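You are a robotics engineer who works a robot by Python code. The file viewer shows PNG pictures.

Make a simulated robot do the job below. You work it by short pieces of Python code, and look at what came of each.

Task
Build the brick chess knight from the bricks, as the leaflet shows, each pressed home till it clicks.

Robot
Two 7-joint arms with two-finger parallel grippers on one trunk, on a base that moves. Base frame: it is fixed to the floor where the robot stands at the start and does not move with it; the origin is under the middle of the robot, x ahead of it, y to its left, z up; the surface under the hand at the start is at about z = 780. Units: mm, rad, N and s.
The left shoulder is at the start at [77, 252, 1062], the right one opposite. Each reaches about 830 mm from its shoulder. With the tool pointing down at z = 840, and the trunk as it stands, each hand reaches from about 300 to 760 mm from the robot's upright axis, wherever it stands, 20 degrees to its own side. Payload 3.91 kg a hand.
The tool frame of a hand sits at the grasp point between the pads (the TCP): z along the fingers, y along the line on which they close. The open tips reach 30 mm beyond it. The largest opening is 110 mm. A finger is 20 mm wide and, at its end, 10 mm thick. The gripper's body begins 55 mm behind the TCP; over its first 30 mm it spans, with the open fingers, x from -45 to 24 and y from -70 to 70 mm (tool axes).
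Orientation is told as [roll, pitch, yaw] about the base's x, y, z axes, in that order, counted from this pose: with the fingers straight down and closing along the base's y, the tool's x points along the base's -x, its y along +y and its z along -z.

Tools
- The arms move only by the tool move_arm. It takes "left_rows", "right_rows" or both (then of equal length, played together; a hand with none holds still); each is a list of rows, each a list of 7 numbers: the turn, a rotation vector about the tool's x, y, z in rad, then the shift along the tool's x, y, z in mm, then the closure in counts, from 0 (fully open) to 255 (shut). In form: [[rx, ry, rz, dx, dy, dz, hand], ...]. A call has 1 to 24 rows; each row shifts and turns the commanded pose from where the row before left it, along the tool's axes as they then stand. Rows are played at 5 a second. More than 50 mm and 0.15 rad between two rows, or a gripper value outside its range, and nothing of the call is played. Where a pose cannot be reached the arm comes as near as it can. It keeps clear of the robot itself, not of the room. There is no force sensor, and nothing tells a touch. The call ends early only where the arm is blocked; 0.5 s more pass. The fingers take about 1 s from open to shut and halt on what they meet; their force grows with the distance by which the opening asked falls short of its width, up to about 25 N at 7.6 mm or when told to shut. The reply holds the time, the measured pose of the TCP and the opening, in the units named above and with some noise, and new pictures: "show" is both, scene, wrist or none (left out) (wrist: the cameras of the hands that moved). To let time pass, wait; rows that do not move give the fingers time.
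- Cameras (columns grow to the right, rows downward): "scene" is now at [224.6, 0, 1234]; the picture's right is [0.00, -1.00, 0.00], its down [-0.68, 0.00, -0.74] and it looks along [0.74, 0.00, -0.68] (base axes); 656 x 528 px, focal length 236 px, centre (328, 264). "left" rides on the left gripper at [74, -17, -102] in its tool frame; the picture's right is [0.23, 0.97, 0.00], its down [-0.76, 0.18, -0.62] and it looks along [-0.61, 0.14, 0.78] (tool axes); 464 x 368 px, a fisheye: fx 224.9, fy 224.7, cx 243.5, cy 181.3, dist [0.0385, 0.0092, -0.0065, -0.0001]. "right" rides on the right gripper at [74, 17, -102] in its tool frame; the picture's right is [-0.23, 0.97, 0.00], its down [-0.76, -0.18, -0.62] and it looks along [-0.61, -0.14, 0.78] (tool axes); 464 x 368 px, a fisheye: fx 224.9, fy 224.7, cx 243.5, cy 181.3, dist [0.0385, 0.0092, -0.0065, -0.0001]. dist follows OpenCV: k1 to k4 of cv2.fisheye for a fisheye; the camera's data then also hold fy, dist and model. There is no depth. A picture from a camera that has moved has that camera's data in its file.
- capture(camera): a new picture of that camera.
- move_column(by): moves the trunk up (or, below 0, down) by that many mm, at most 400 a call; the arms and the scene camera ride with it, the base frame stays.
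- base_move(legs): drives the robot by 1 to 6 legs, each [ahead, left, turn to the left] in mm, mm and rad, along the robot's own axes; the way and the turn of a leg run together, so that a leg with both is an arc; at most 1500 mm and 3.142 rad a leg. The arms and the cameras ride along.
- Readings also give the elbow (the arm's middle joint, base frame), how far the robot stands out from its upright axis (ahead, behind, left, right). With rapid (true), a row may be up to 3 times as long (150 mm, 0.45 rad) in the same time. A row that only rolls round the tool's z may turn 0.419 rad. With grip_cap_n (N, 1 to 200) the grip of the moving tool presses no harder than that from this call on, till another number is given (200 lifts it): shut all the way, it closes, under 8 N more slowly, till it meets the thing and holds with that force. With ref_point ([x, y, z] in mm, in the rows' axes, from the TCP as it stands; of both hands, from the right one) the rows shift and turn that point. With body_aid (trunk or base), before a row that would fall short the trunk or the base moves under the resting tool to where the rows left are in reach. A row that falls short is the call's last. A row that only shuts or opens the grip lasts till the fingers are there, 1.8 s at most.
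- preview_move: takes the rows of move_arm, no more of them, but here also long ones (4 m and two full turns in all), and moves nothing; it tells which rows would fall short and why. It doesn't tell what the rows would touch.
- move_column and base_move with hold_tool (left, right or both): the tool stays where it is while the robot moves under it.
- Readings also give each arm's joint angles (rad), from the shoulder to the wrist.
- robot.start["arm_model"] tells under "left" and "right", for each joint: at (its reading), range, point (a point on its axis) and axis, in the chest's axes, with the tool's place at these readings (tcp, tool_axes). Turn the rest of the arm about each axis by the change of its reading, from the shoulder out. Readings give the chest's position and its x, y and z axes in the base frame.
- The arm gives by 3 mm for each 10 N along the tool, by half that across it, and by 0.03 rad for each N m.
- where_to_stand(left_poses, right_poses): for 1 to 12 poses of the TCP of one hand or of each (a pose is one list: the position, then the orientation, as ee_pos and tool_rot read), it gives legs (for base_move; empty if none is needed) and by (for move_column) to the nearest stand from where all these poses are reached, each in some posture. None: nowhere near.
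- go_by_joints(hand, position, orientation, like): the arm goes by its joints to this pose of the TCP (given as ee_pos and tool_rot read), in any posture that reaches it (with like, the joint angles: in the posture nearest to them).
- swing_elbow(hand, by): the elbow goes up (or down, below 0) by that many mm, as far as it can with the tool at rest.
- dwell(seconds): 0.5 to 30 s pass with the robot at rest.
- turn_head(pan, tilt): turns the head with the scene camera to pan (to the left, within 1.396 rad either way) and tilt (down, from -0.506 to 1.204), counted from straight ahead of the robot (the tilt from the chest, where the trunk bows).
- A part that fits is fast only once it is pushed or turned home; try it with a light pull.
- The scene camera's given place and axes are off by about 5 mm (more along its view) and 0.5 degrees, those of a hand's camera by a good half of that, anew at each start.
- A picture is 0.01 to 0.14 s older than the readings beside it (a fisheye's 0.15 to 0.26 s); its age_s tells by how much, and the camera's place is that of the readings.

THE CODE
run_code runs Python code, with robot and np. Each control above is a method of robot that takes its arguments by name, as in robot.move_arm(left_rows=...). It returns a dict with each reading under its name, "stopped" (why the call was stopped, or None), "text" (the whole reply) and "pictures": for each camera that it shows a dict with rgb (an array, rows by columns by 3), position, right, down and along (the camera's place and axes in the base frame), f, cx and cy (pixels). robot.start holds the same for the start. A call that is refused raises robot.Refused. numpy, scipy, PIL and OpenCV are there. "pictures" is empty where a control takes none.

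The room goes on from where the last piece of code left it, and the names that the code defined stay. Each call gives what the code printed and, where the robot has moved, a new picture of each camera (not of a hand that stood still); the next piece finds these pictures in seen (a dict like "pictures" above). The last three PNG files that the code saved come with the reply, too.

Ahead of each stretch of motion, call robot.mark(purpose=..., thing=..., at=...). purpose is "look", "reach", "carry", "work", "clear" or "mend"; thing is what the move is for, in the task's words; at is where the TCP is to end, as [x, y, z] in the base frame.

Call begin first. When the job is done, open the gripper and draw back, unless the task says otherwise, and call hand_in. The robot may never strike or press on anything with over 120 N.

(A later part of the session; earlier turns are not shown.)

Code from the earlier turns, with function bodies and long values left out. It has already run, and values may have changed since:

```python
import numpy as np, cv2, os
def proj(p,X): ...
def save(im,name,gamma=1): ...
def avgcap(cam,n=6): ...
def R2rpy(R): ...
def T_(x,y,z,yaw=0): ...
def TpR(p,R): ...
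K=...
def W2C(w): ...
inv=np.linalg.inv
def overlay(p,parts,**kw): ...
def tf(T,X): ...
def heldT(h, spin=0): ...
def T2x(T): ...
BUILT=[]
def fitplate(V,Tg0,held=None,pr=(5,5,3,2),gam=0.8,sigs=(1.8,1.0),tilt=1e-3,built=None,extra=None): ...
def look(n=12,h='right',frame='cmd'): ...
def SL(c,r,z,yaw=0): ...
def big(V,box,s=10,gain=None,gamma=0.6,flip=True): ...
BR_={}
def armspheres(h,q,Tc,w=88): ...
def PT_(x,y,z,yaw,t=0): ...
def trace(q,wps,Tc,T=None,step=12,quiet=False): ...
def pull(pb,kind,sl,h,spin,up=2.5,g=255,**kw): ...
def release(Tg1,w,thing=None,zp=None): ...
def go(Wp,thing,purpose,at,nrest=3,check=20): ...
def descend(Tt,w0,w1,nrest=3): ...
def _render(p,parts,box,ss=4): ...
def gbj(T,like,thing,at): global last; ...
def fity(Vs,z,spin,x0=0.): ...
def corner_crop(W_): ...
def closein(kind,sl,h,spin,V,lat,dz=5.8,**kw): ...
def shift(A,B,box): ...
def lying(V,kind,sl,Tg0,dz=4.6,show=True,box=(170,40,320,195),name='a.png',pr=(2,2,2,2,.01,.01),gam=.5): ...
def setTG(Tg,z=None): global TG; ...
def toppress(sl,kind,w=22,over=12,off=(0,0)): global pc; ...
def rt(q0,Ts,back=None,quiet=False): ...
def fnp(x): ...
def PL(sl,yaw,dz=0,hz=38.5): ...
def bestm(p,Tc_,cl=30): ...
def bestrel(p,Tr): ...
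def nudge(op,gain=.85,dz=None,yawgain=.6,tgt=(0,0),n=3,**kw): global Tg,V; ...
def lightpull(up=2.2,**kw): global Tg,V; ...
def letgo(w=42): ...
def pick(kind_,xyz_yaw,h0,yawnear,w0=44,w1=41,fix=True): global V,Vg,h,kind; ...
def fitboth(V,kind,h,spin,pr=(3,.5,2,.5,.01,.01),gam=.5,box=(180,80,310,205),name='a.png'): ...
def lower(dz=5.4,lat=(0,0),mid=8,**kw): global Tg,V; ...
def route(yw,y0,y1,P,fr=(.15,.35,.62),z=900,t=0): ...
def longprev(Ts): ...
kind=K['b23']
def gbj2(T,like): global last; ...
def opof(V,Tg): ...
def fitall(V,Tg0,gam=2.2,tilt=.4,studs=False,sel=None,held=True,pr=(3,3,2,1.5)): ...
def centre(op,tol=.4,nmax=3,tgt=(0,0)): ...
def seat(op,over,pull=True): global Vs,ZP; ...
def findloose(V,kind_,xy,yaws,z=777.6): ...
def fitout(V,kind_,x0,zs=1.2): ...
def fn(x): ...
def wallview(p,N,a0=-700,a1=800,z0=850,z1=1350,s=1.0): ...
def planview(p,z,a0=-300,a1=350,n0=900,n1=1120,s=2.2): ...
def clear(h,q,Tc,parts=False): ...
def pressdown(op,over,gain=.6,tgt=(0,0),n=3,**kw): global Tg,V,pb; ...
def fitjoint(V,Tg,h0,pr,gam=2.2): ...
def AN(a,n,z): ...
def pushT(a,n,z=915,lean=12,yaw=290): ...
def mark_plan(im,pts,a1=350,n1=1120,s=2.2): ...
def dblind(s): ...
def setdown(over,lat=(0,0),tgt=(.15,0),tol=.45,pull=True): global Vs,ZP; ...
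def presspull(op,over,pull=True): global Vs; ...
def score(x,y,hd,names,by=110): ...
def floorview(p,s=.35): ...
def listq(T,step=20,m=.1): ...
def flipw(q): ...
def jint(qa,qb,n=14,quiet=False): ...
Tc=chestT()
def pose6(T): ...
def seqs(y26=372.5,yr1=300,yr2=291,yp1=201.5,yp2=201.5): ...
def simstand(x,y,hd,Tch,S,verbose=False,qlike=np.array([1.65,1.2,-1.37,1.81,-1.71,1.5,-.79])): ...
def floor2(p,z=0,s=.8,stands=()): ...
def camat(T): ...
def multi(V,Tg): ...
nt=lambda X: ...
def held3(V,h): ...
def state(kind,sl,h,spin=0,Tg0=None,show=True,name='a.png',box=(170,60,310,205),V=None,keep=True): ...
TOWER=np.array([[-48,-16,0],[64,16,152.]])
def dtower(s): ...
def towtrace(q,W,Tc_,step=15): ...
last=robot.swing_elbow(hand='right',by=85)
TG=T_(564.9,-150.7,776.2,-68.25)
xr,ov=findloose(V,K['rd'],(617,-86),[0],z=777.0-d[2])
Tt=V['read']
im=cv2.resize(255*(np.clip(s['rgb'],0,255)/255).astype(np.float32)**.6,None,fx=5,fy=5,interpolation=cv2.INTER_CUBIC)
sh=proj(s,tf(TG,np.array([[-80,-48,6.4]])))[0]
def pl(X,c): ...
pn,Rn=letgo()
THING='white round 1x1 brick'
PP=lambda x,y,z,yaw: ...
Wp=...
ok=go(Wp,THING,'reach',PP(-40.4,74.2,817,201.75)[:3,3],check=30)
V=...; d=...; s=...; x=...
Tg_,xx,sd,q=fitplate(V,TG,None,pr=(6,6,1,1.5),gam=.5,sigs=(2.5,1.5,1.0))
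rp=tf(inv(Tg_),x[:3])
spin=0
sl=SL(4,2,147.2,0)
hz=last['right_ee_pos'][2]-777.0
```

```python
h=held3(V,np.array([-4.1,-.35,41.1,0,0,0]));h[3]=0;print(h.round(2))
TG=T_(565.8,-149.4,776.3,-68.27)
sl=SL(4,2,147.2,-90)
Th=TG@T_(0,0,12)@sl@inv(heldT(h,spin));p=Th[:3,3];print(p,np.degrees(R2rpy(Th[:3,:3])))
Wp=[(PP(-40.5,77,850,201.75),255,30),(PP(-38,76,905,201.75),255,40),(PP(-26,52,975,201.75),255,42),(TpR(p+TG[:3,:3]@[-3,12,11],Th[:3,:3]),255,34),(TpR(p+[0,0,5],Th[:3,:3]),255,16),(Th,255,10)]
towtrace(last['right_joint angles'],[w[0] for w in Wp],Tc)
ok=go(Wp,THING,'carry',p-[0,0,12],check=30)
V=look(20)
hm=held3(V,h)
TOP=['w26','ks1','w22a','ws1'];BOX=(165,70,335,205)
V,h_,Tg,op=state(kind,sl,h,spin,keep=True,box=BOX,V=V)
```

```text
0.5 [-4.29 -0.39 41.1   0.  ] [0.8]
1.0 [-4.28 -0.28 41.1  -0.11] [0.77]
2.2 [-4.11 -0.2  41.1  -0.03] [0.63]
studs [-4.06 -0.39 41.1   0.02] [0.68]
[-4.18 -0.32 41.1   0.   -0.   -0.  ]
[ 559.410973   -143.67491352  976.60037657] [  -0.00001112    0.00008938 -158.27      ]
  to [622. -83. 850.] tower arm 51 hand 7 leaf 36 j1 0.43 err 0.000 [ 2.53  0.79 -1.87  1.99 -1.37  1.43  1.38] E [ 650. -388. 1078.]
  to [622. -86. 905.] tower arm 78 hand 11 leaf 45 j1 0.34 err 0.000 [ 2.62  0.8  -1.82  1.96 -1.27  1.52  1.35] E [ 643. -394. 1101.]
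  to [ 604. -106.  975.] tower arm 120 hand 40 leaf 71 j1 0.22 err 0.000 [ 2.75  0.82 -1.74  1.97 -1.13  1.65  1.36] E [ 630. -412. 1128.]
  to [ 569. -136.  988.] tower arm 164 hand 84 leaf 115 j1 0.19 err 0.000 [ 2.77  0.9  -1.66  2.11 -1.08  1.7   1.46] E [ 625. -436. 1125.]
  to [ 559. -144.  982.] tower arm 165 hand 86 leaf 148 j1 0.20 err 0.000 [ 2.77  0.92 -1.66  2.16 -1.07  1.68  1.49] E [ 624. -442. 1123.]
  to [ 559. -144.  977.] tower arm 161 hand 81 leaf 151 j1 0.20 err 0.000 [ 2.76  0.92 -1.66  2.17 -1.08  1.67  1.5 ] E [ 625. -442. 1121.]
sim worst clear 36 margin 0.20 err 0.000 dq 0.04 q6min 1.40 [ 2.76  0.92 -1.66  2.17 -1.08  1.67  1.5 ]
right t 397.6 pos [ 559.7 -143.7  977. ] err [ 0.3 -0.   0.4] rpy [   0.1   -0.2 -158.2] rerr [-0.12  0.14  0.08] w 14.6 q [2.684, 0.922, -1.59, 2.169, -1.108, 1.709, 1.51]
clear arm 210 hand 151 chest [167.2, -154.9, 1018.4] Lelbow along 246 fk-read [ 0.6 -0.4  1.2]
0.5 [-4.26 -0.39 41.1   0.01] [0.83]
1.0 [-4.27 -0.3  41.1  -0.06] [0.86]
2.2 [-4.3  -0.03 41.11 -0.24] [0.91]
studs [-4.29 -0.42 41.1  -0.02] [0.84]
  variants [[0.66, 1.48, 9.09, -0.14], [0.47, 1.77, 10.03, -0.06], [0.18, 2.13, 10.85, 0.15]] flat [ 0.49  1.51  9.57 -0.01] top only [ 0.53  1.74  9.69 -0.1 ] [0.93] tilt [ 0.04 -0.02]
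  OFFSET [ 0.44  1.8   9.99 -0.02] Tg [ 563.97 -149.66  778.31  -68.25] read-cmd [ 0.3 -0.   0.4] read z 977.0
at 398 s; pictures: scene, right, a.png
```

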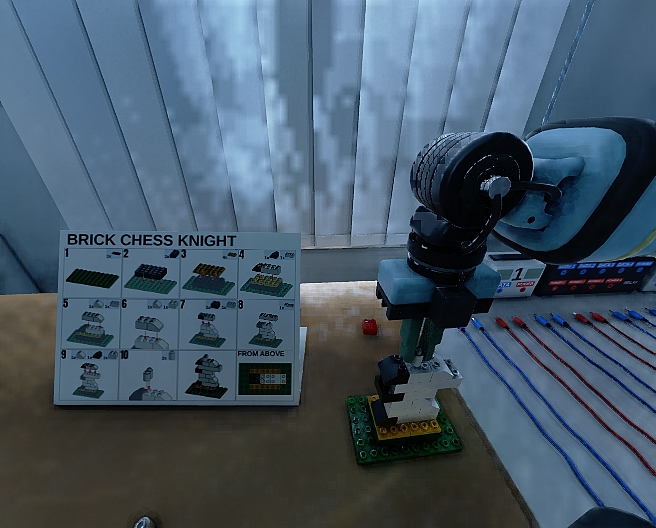

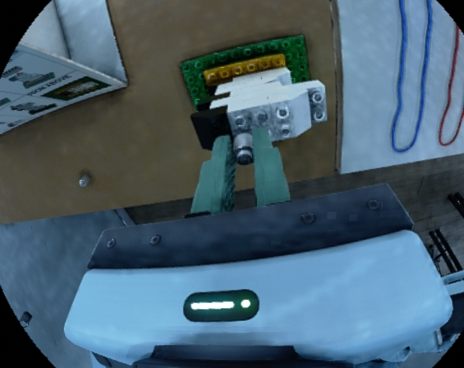

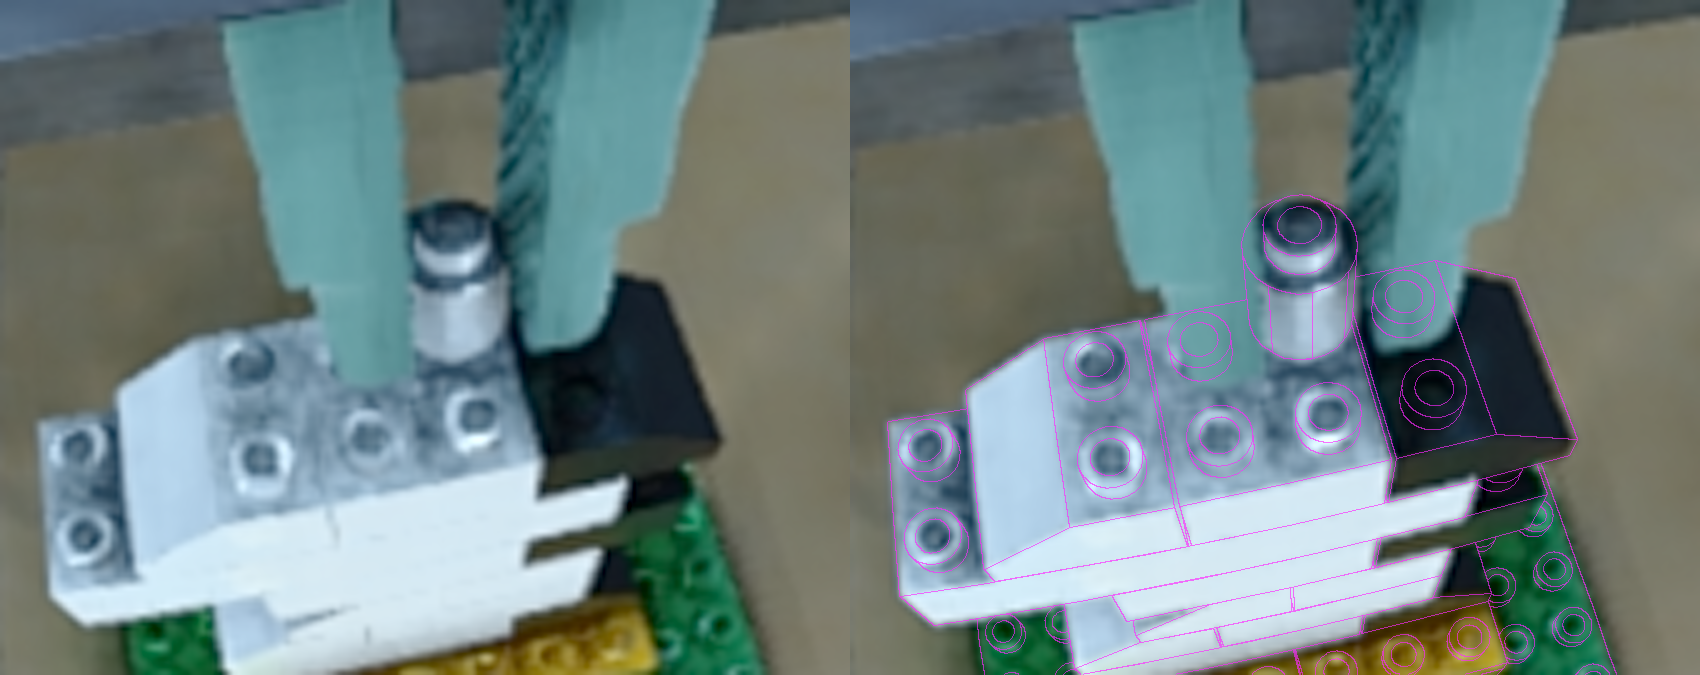

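```python
h=np.array([-4.25,-.35,41.1,0,0,0])
TG=Tg@T_(-.05,-.05,0);TG[2,3]=777.9
op=lower(5.6,(0,0))
```

```text
right t 398.7 pos [ 557.8 -143.4  970.8] err [ 0.2  0.5 -1. ] rpy [   0.1   -0.2 -158.2] rerr [-0.12  0.14  0.06] w 14.6 q [2.677, 0.923, -1.592, 2.185, -1.115, 1.7, 1.52]
  variants [[-0.23, -1.58, 3.01, -0.27], [-0.33, -0.99, 5.15, -0.16], [-0.52, -0.94, 5.5, 0.12]] flat [-0.42 -1.29  3.9  -0.08] top only [-0.42 -0.9   5.05 -0.04] [0.92] tilt [-0.13  0.19]
  OFFSET [-0.36 -1.17  4.55 -0.11] Tg [ 565.13 -149.51  778.95  -68.15] read-cmd [ 0.2  0.5 -1. ] read z 970.8
at 399 s; pictures: scene, right, a.png
```

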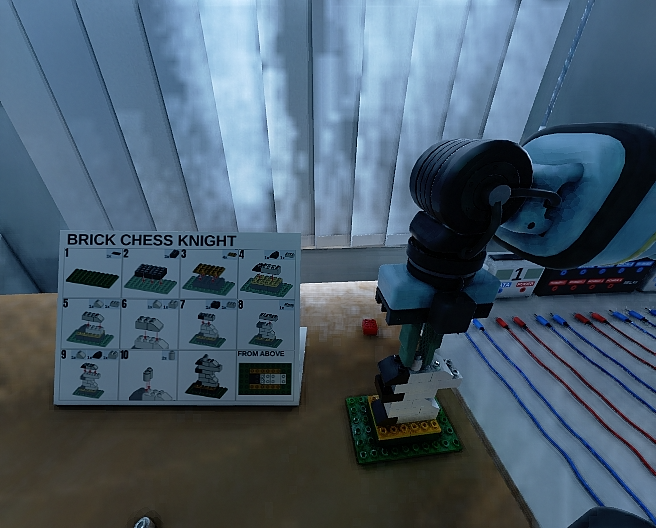

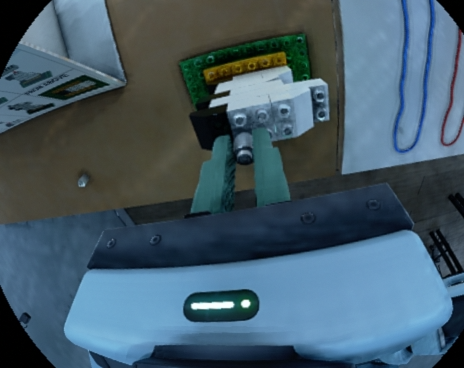

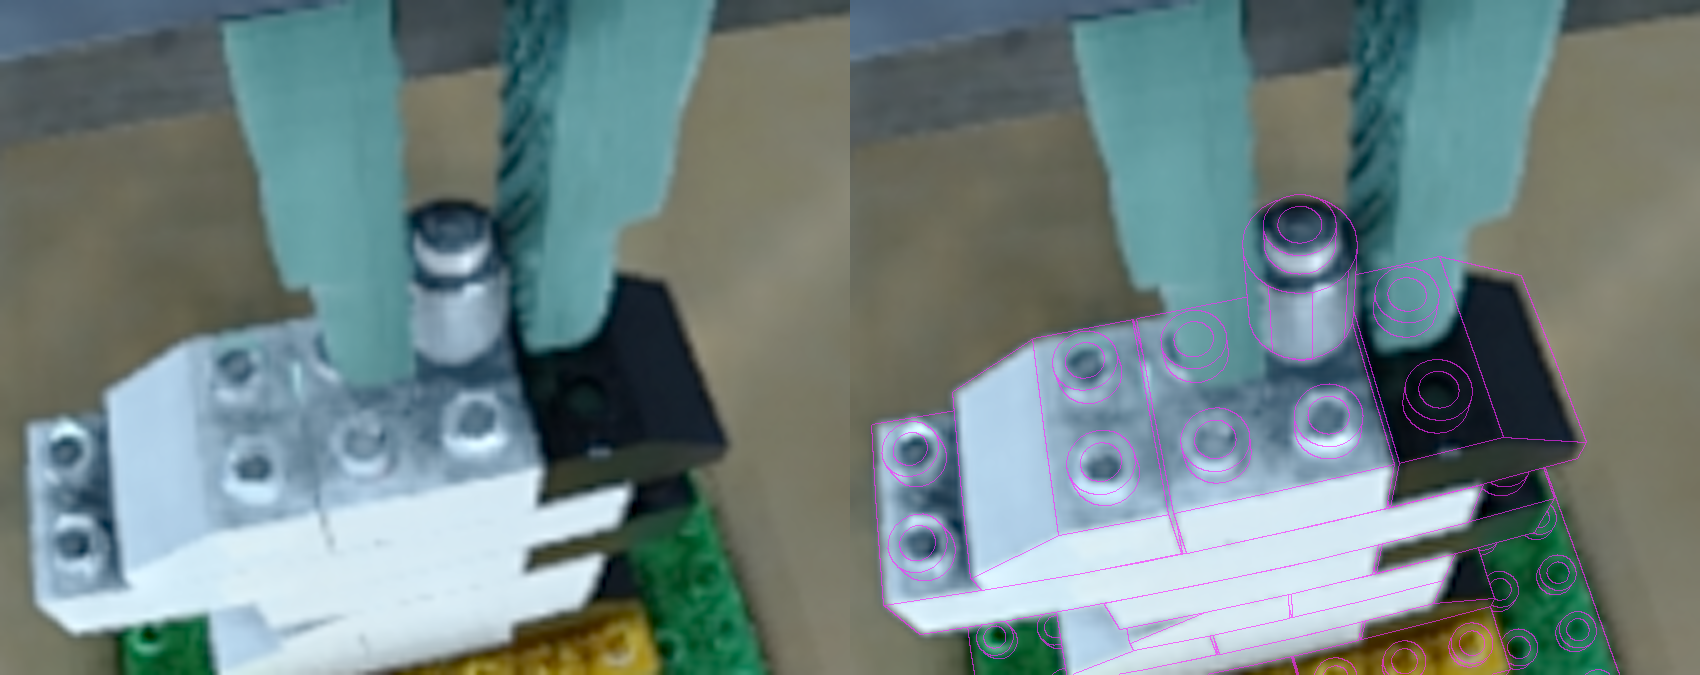

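```python
op[:3]=[-.38,-.95,5.0]
op=nudge(op,gain=.85,dz=5.0,tgt=(0,0),yawgain=0)
```

```text
right t 399.6 pos [ 558.6 -143.9  970.5] err [ 0.1  0.  -1.3] rpy [   0.1   -0.2 -158.2] rerr [-0.12  0.14  0.06] w 14.6 q [2.676, 0.923, -1.593, 2.182, -1.117, 1.7, 1.517]
  variants [[-0.16, -0.47, 3.45, -0.12], [-0.18, 0.18, 5.31, -0.11], [-0.32, 0.66, 6.52, 0.07]] flat [-0.33 -0.06  4.63 -0.06] top only [-0.24  0.17  5.15 -0.09] [0.93] tilt [-0.06  0.05]
  OFFSET [-0.22  0.12  5.09 -0.06] Tg [ 564.75 -149.87  778.41  -68.19] read-cmd [ 0.1  0.  -1.3] read z 970.5
at 400 s; pictures: scene, a.png
```

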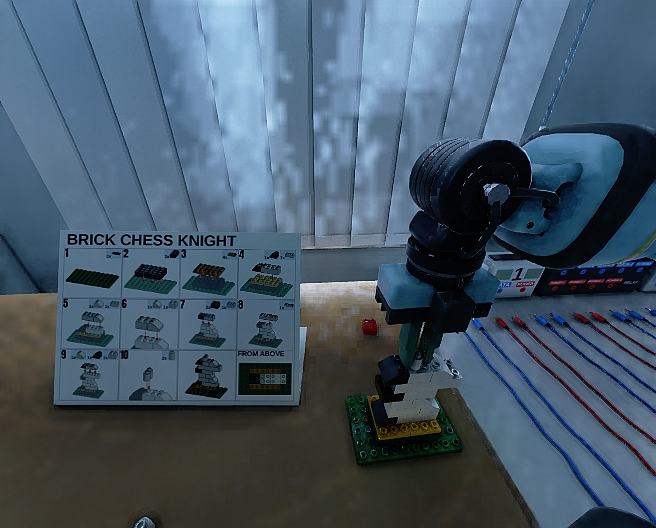

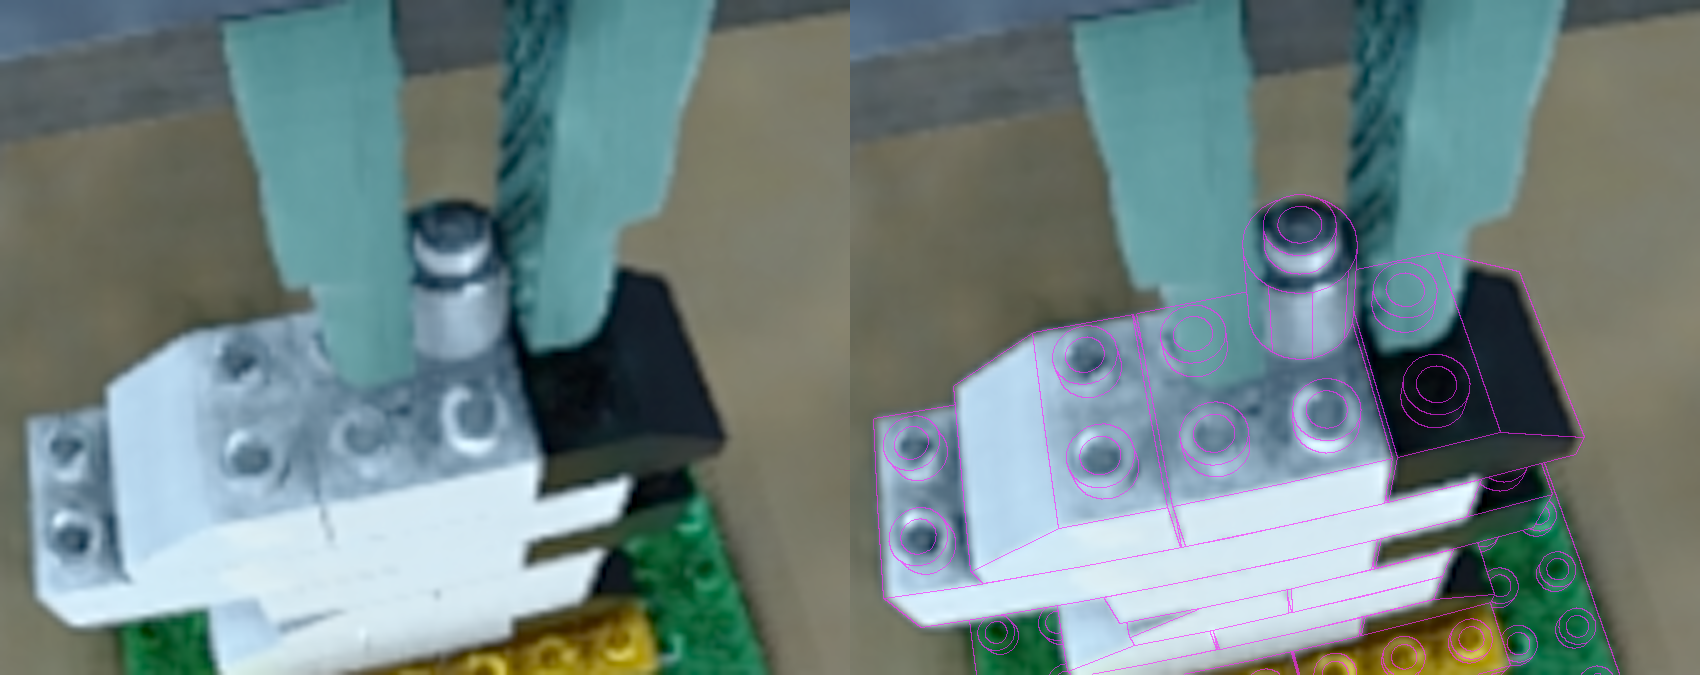

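```python
ZP=778.2
op=nudge(op,gain=.6,dz=2.4,tgt=(0,0),yawgain=0)
```

```text
right t 400.5 pos [ 558.6 -144.9  969.1] err [ 0.2 -0.8 -0. ] rpy [   0.1   -0.2 -158.2] rerr [-0.12  0.14  0.06] w 14.6 q [2.672, 0.925, -1.595, 2.185, -1.122, 1.698, 1.518]
  variants [[-0.19, -0.21, 1.96, -0.01], [-0.21, 0.13, 3.47, -0.02], [-0.26, 0.3, 4.11, 0.09]] flat [-0.27  0.07  3.25  0.01] top only [-0.27  0.25  3.44  0.01] [0.93] tilt [-0.09  0.09]
  OFFSET [-0.22  0.07  3.18  0.02] Tg [ 564.77 -150.01  777.63  -68.27] read-cmd [ 0.2 -0.8 -0. ] read z 969.1
at 401 s; pictures: scene, a.png
```

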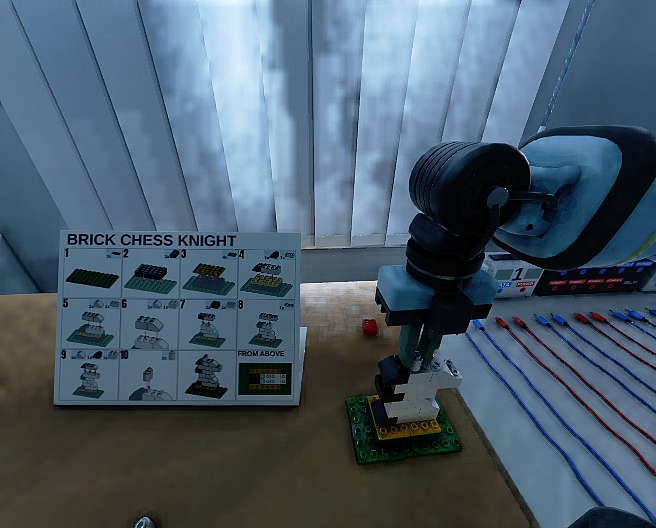

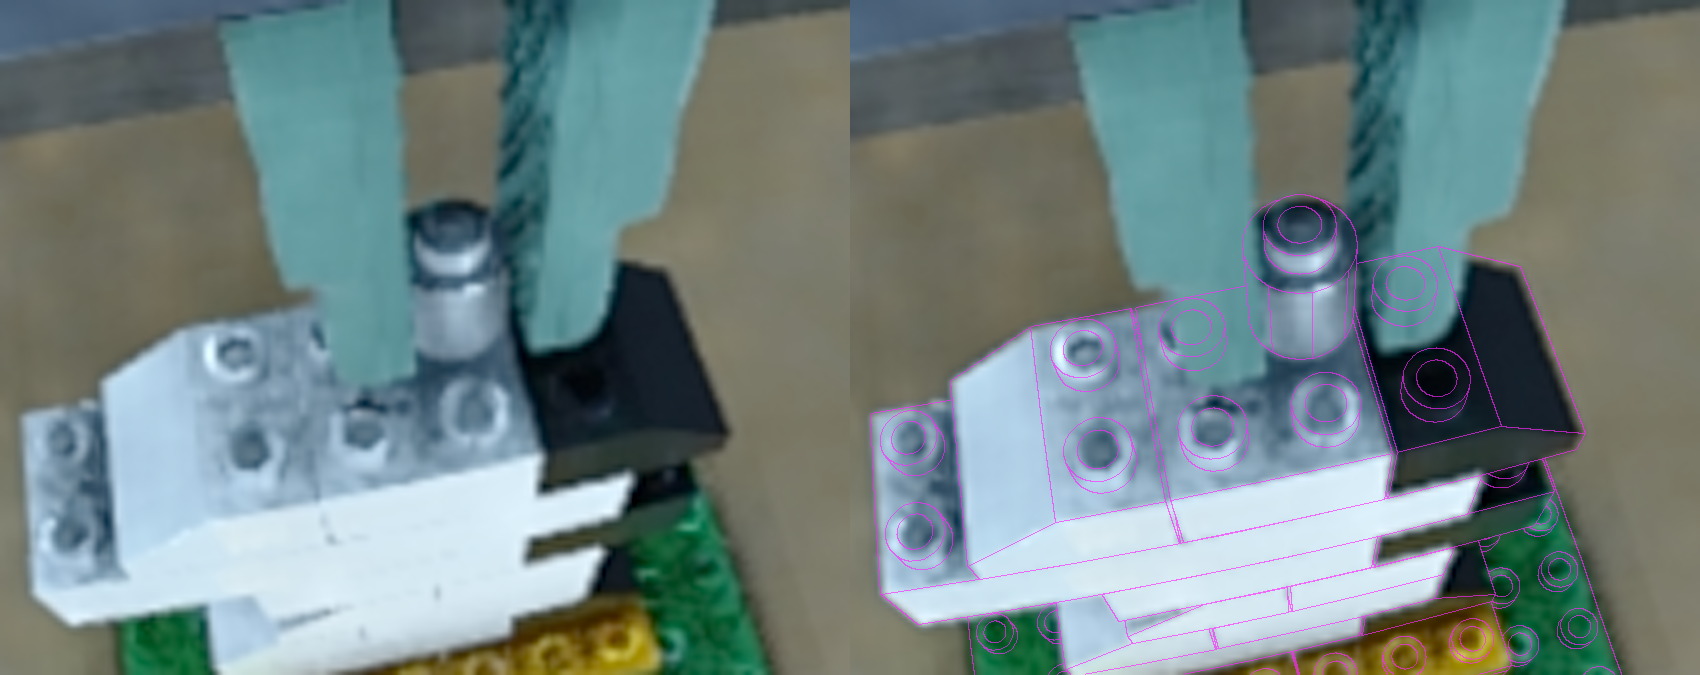

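```python
Vs=V
o2=np.array([-.2,.1,3.2,0]);ZP=777.6
op=pressdown(o2,5.5,gain=.3)
s=avgcap('scene',12);save(big(s,(360,310,480,430),s=8,flip=False),'c.png')
```

```text
right t 402.0 pos [ 558.2 -145.5  965.4] err [-0.2 -1.4  5. ] rpy [   0.1    0.1 -158.2] rerr [-0.03 -0.07  0.06] w 14.6 q [2.662, 0.93, -1.595, 2.194, -1.134, 1.691, 1.52]
  variants [[0.1, -0.54, -1.77, -0.09], [-0.13, -0.29, -0.94, -0.08], [-0.19, -0.02, -0.14, 0.02]] flat [-0.05 -0.47 -1.59 -0.01] top only [-0.11 -0.29 -1.04 -0.1 ] [0.95] tilt [-0.07  0.11]
  OFFSET [-0.07 -0.28 -0.95 -0.05] Tg [ 565.04 -149.8   773.05  -68.2 ] read-cmd [-0.2 -1.4  5. ] read z 965.4
studs [-5.24 -0.56 42.6  -0.2 ] [0.72 0.18 1.17 0.5 ] [0.81] outline [-5.44 -0.38 42.97 -0.22] [0.47 0.16 0.83 0.48] [0.83]
w 14.6
at 402 s; pictures: scene, right, a.png, c.png
```

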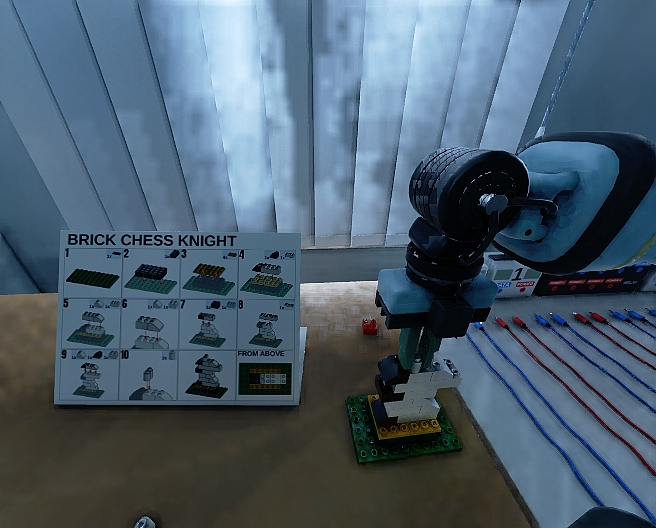

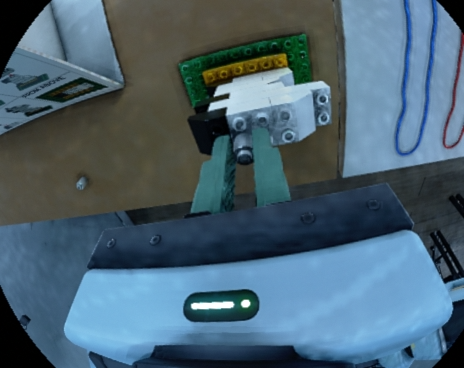

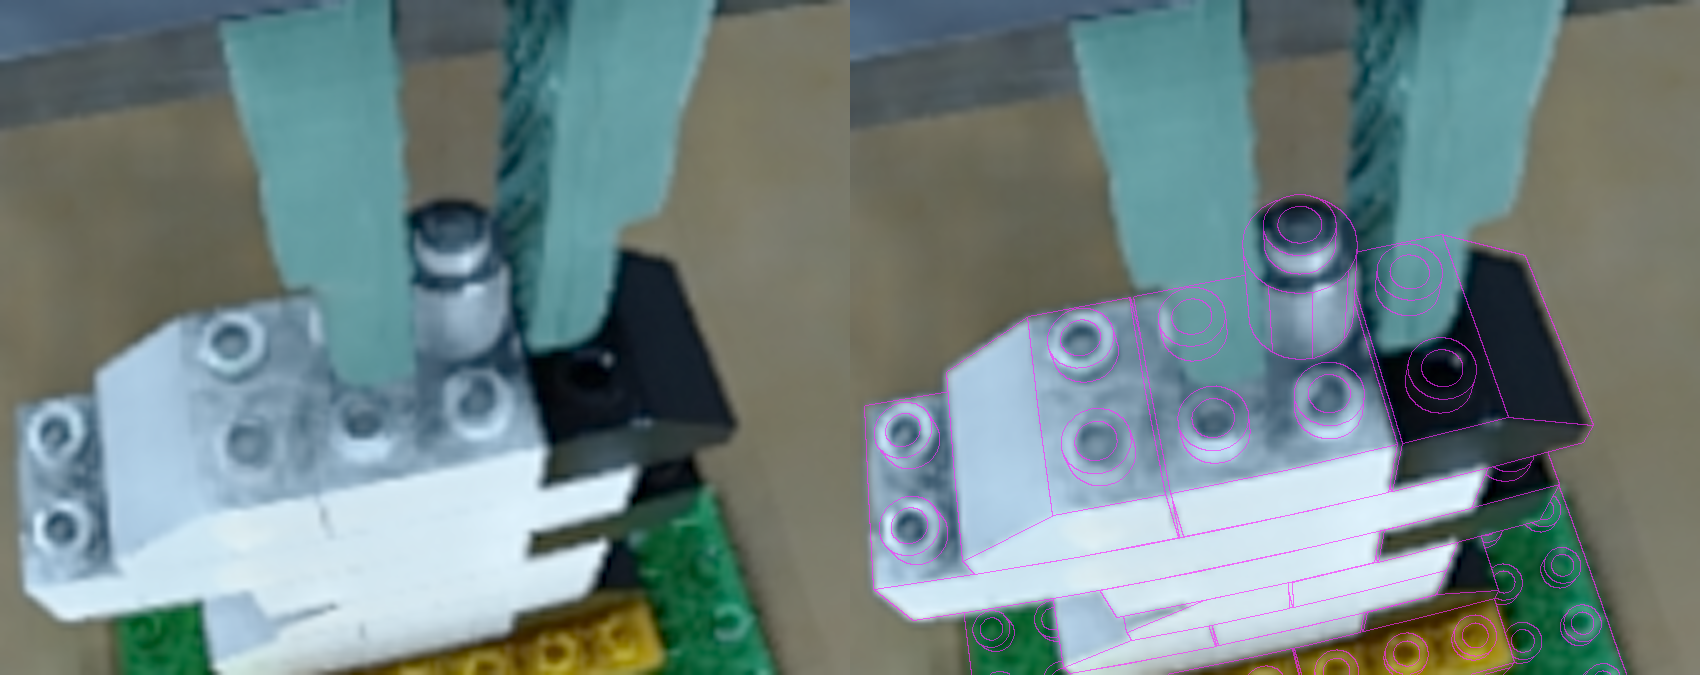

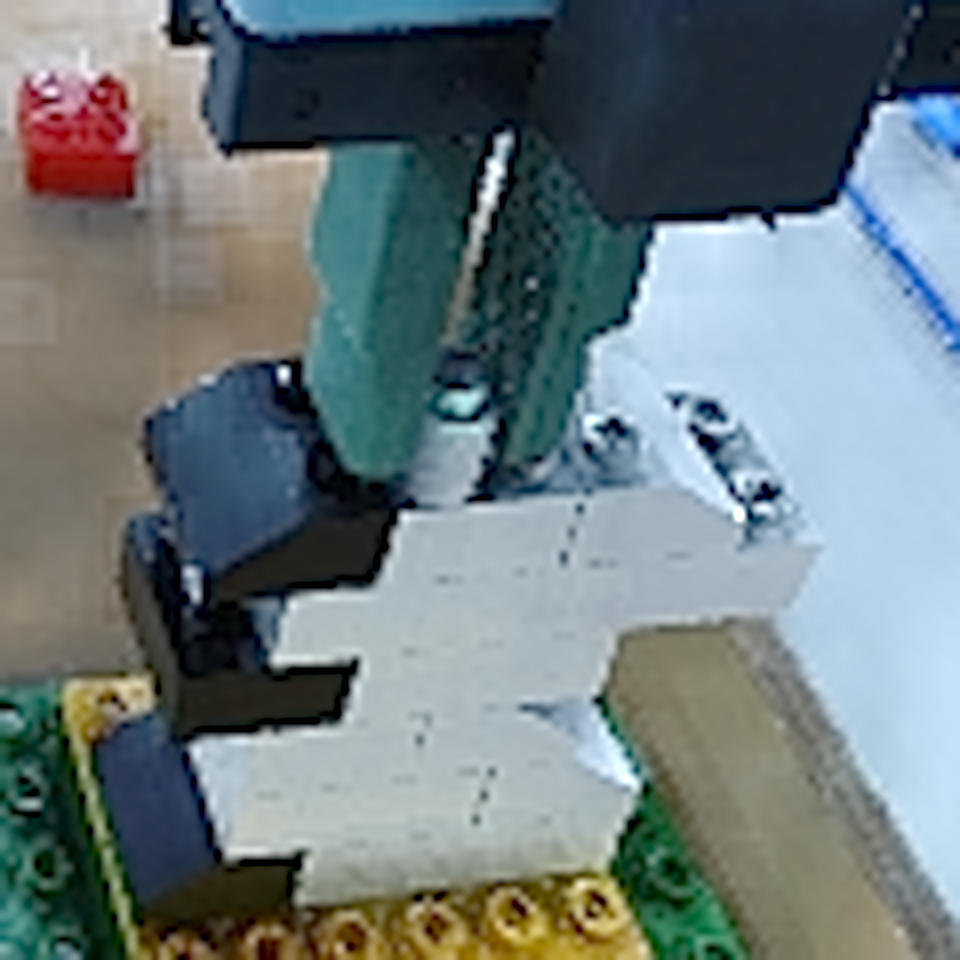

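```python
Vp=V
op=lightpull(up=1.8,name='b.png')
save(np.hstack([big(Vx,(175,45,335,180),s=5) for Vx in (Vp,V)]),'a.png')
```

```text
variants [[0.05, -0.67, -1.89, -0.25], [-0.09, -0.12, -0.43, -0.2], [-0.21, 0.44, 0.6, -0.12]] flat [ 0.19  0.04 -0.85 -0.69] top only [-0.01  0.1  -0.25 -0.34] [0.94] tilt [0.44 0.55]
  OFFSET [-0.09 -0.12 -0.57 -0.19] Tg [ 564.91 -149.85  779.98  -68.06] read-cmd [ 0.4 -1.3  0.9] read z 968.6
build lifted by 2.4
at 403 s; pictures: scene, b.png, a.png
```

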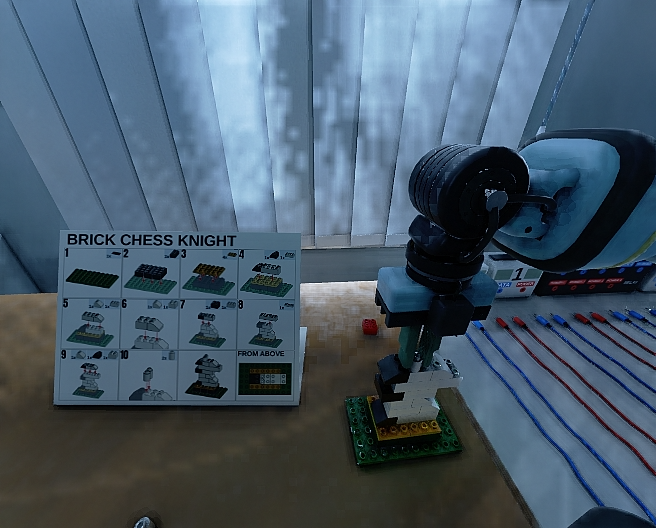

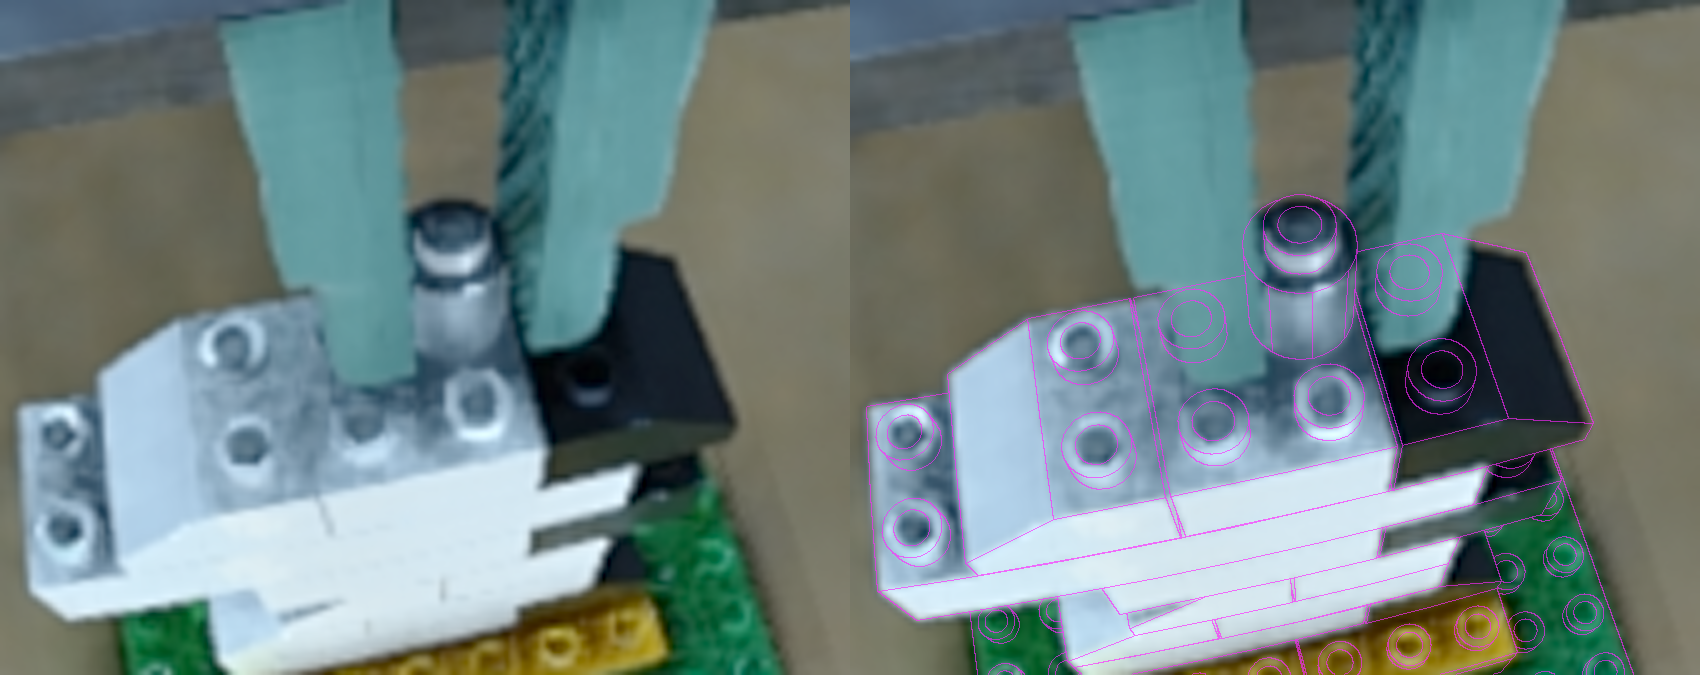

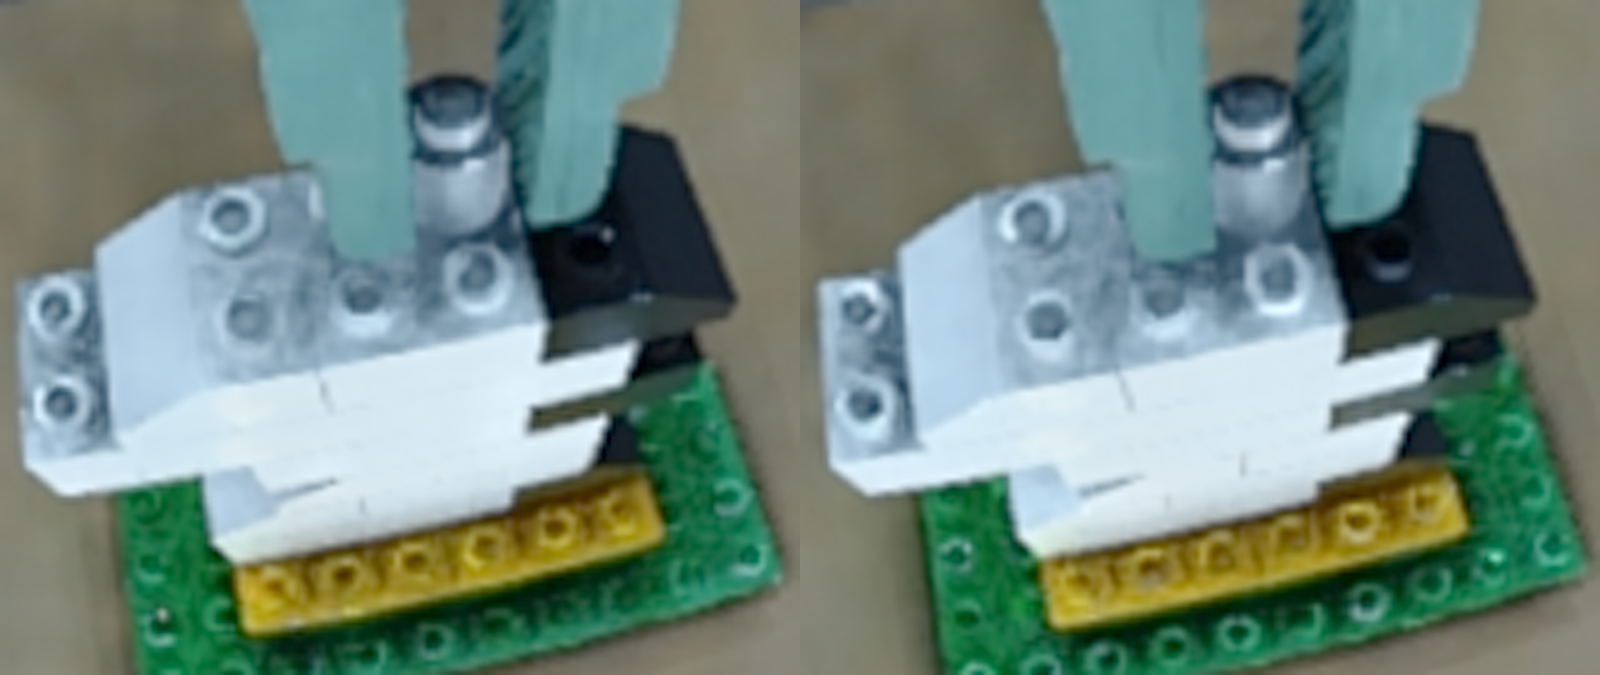

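```python
BUILT.append(('r2',kind,sl.copy()));TG=T_(564.9,-149.9,777.4,-68.2)
TOWER[1,2]=171
q0=last['right_joint angles']
for yaw in (201.75,230):
    print(yaw)
    W=[PT_(556,-142,995,201.75),PT_(470,-50,985,(201.75+yaw)/2),PT_(385,110,895,yaw),PT_(366,141,868,yaw),PT_(366,141,817,yaw),PT_(368,135,855,yaw),PT_(450,-30,975,(201.75+yaw)/2),PT_(540,-115,1000,201.75),PT_(574,-128,995,201.75)]
    towtrace(q0,W,Tc)
print(last['left_ee_pos'])
```

```text
201.75
  to [ 556. -142.  995.] tower arm 142 hand 67 leaf 153 j1 0.26 err 0.000 [ 2.71  0.9  -1.56  2.15 -1.07  1.74  1.52] E [ 628. -435. 1121.]
  to [470. -50. 985.] tower arm 133 hand 77 leaf 137 j1 0.26 err 0.000 [ 2.71  0.53 -1.56  2.09 -1.05  1.58  1.79] E [ 623. -318. 1156.]
  to [385. 110. 895.] tower arm 90 hand 83 leaf 122 j1 0.27 err 0.000 [ 2.55 -0.02 -1.69  1.68 -1.22  1.42  1.89] E [ 559. -142. 1122.]
  to [366. 141. 868.] tower arm 78 hand 195 leaf 117 j2 0.27 err 0.000 [ 2.51 -0.14 -1.72  1.56 -1.25  1.39  1.88] E [ 537. -112. 1104.]
  to [366. 141. 817.] tower arm 57 hand 219 leaf 92 j2 0.25 err 0.000 [ 2.43 -0.15 -1.8   1.58 -1.32  1.31  1.9 ] E [ 539. -105. 1079.]
  to [368. 135. 855.] tower arm 65 hand 213 leaf 101 j2 0.27 err 0.000 [ 2.49 -0.12 -1.74  1.6  -1.27  1.36  1.89] E [ 542. -114. 1099.]
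  to [450. -30. 975.] tower arm 78 hand 89 leaf 113 j1 0.27 err 0.000 [ 2.7   0.45 -1.58  2.07 -1.06  1.54  1.85] E [ 616. -290. 1159.]
  to [ 540. -115. 1000.] tower arm 129 hand 76 leaf 134 j1 0.25 err 0.000 [ 2.72  0.8  -1.57  2.11 -1.06  1.71  1.58] E [ 630. -405. 1134.]
  to [ 574. -128.  995.] tower arm 150 hand 80 leaf 138 j1 0.26 err 0.000 [ 2.69  0.87 -1.58  2.07 -1.1   1.74  1.47] E [ 631. -425. 1121.]
230
  to [ 556. -142.  995.] tower arm 142 hand 67 leaf 153 j1 0.26 err 0.000 [ 2.71  0.9  -1.56  2.15 -1.07  1.74  1.52] E [ 628. -435. 1121.]
  to [470. -50. 985.] tower arm 128 hand 75 leaf 131 j1 0.26 err 0.000 [ 2.68  0.53 -1.53  2.09 -1.06  1.61  1.56] E [ 626. -315. 1149.]
  to [385. 110. 895.] tower arm 78 hand 78 leaf 127 j1 0.30 err 0.000 [ 2.5  -0.02 -1.64  1.68 -1.26  1.47  1.41] E [ 564. -140. 1108.]
  to [366. 141. 868.] tower arm 66 hand 190 leaf 123 j2 0.27 err 0.000 [ 2.46 -0.13 -1.68  1.56 -1.3   1.44  1.4 ] E [ 541. -111. 1091.]
  to [366. 141. 817.] tower arm 45 hand 214 leaf 98 j2 0.26 err 0.000 [ 2.39 -0.14 -1.75  1.58 -1.37  1.36  1.42] E [ 543. -105. 1065.]
  to [368. 135. 855.] tower arm 53 hand 208 leaf 107 j2 0.27 err 0.000 [ 2.44 -0.11 -1.7   1.6  -1.32  1.41  1.42] E [ 546. -114. 1086.]
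  to [450. -30. 975.] tower arm 66 hand 84 leaf 118 j1 0.30 err 0.000 [ 2.67  0.45 -1.54  2.07 -1.08  1.57  1.61] E [ 620. -287. 1151.]
  to [ 540. -115. 1000.] tower arm 124 hand 74 leaf 130 j1 0.25 err 0.000 [ 2.72  0.8  -1.56  2.11 -1.06  1.71  1.58] E [ 630. -405. 1134.]
  to [ 574. -128.  995.] tower arm 150 hand 80 leaf 138 j1 0.26 err 0.000 [ 2.69  0.87 -1.58  2.07 -1.1   1.74  1.47] E [ 631. -424. 1121.]
[112.7, 484.2, 989.5]
at 403 s; pictures: none, as the robot has not moved
```

```python
pn,Rn=letgo(w=28)
Wp=[(TpR(pn+[0,0,14],Rn),W2C(30),18),(TpR(pn+[-3,3,31],Rn),W2C(32),28),(PT_(470,-50,985,201.75),W2C(34),44),(PT_(385,112,895,201.75),W2C(36),44),(PT_(367,142,868,201.75),W2C(36),30)]
ok=go(Wp,THING,'reach',[367,142,817],check=30)
if ok:
    print('tower',dtower(armspheres('right',last['right_joint angles'],Tc,w=48)).min().round(),last['right_elbow'])
    towtrace(last['right_joint angles'],[PT_(367,142,816,201.75)],Tc)
    V=look(20);d=V['read'][:3,3]-V['cmd'][:3,3];print(d)
    zt=777.0-d[2]
    x,ov=findloose(V,K['rd'],BR_['r1'][:2],[0],z=zt)
    x=fitout(V,K['rd'],[x[0],x[1],zt,0],zs=.3)
    save(overlay(V,[('o',K['rd'],T_(*x))],s=10),'a.png')
```

```text
sim worst clear 116 margin 0.26 err 0.000 dq 0.04 q6min 1.39 [ 2.51 -0.14 -1.72  1.56 -1.25  1.39  1.88]
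right t 407.1 pos [366.7 141.8 868.7] err [-0.3 -0.2  0.7] rpy [   0.1   -0.1 -158.2] rerr [-0.07  0.03  0.06] w 35.2 q [2.468, -0.127, -1.672, 1.56, -1.292, 1.443, 1.888]
clear arm 152 hand 115 chest [168.4, -154.2, 1015.4] Lelbow along 245 fk-read [ 2.1 -0.2  0. ]
tower 65.0 [540.2, -109.9, 1090.1]
  to [367. 142. 816.] tower arm 43 hand 218 leaf 91 j2 0.26 err 0.000 [ 2.39 -0.14 -1.75  1.57 -1.37  1.36  1.91] E [ 544. -104. 1064.]
[-0.3 -0.2  0.7]
[(0.94, [360.1, 140.9, -7.3])]
linear outline [359.92 141.07 776.1   -0.  ] [0.12 0.06 0.25 0.01] [0.94]
at 407 s; pictures: scene, right, a.png
```

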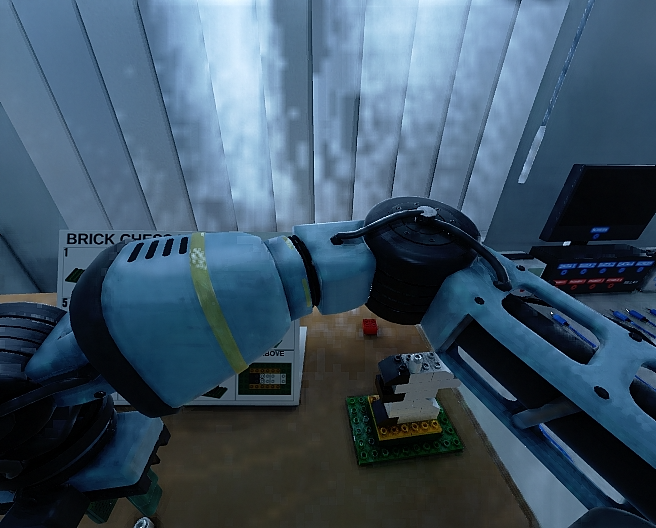

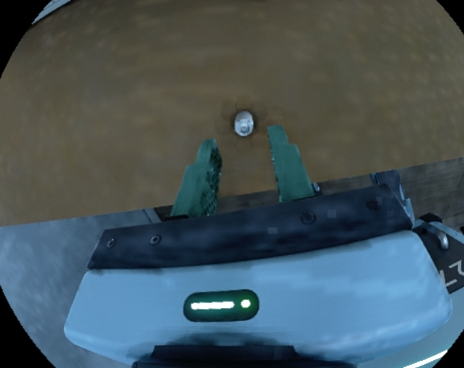

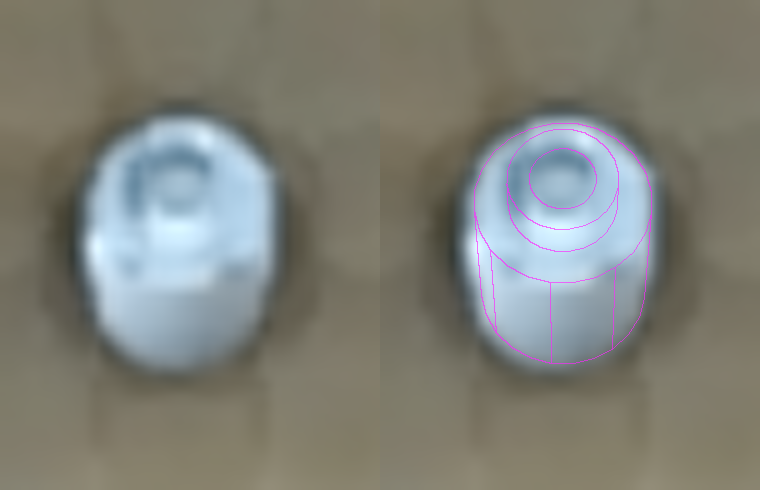

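```python
spin=0;sl=SL(4,3,147.2,-90)
hh,hb=pick(K['rd'],(359.9,141.0,776.6,201.75),[-3.5,-.35,40,0,0,0],201.75,w0=31,w1=27,fix=False)
print('tower',dtower(armspheres('right',last['right_joint angles'],Tc,w=48)).min().round(),last['right_elbow'])
hz=last['right_ee_pos'][2]-777.0;print(hz)
h=held3(V,np.array([hb[0]+(hb[2]-hz)*.6,-.35,hz,0,0,0]));h[3]=0;print(h.round(2))
```

```text
right t 408.7 pos [363.4 138.9 818.7] err [ 0.1 -3.1  2.1] rpy [   0.1   -0.1 -158.3] rerr [-0.13  0.01 -0.06] w 26.8 q [2.395, -0.145, -1.747, 1.578, -1.365, 1.37, 1.918]
right t 409.7 pos [363.4 138.9 818.7] err [ 0.1 -3.1  2.1] rpy [   0.1   -0.1 -158.3] rerr [-0.13  0.01 -0.06] w 14.5 q [2.395, -0.145, -1.747, 1.578, -1.365, 1.37, 1.918]
clear arm 136 hand 94 chest [168.4, -154.2, 1015.4] Lelbow along 245 fk-read [ 1.5  2.1 -0.3]
studs [-3.56 -0.07 42.64 -0.19] [0.92 0.31 1.57 0.5 ] [0.59] outline [-3.66  0.04 42.52 -0.18] [0.76 0.21 1.32 0.49] [0.75]
tower 44.0 [541.6, -105.7, 1062.9]
41.700000000000045
0.5 [-3.35 -0.26 41.7  -0.06] [0.64]
1.0 [-3.3  -0.11 41.7   0.01] [0.67]
2.2 [-3.17  0.05 41.7  -0.12] [0.74]
studs [-2.95 -0.19 41.7   0.01] [0.58]
[-3.19 -0.13 41.7   0.   -0.    0.  ]
at 410 s; pictures: scene, right, a.png
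```

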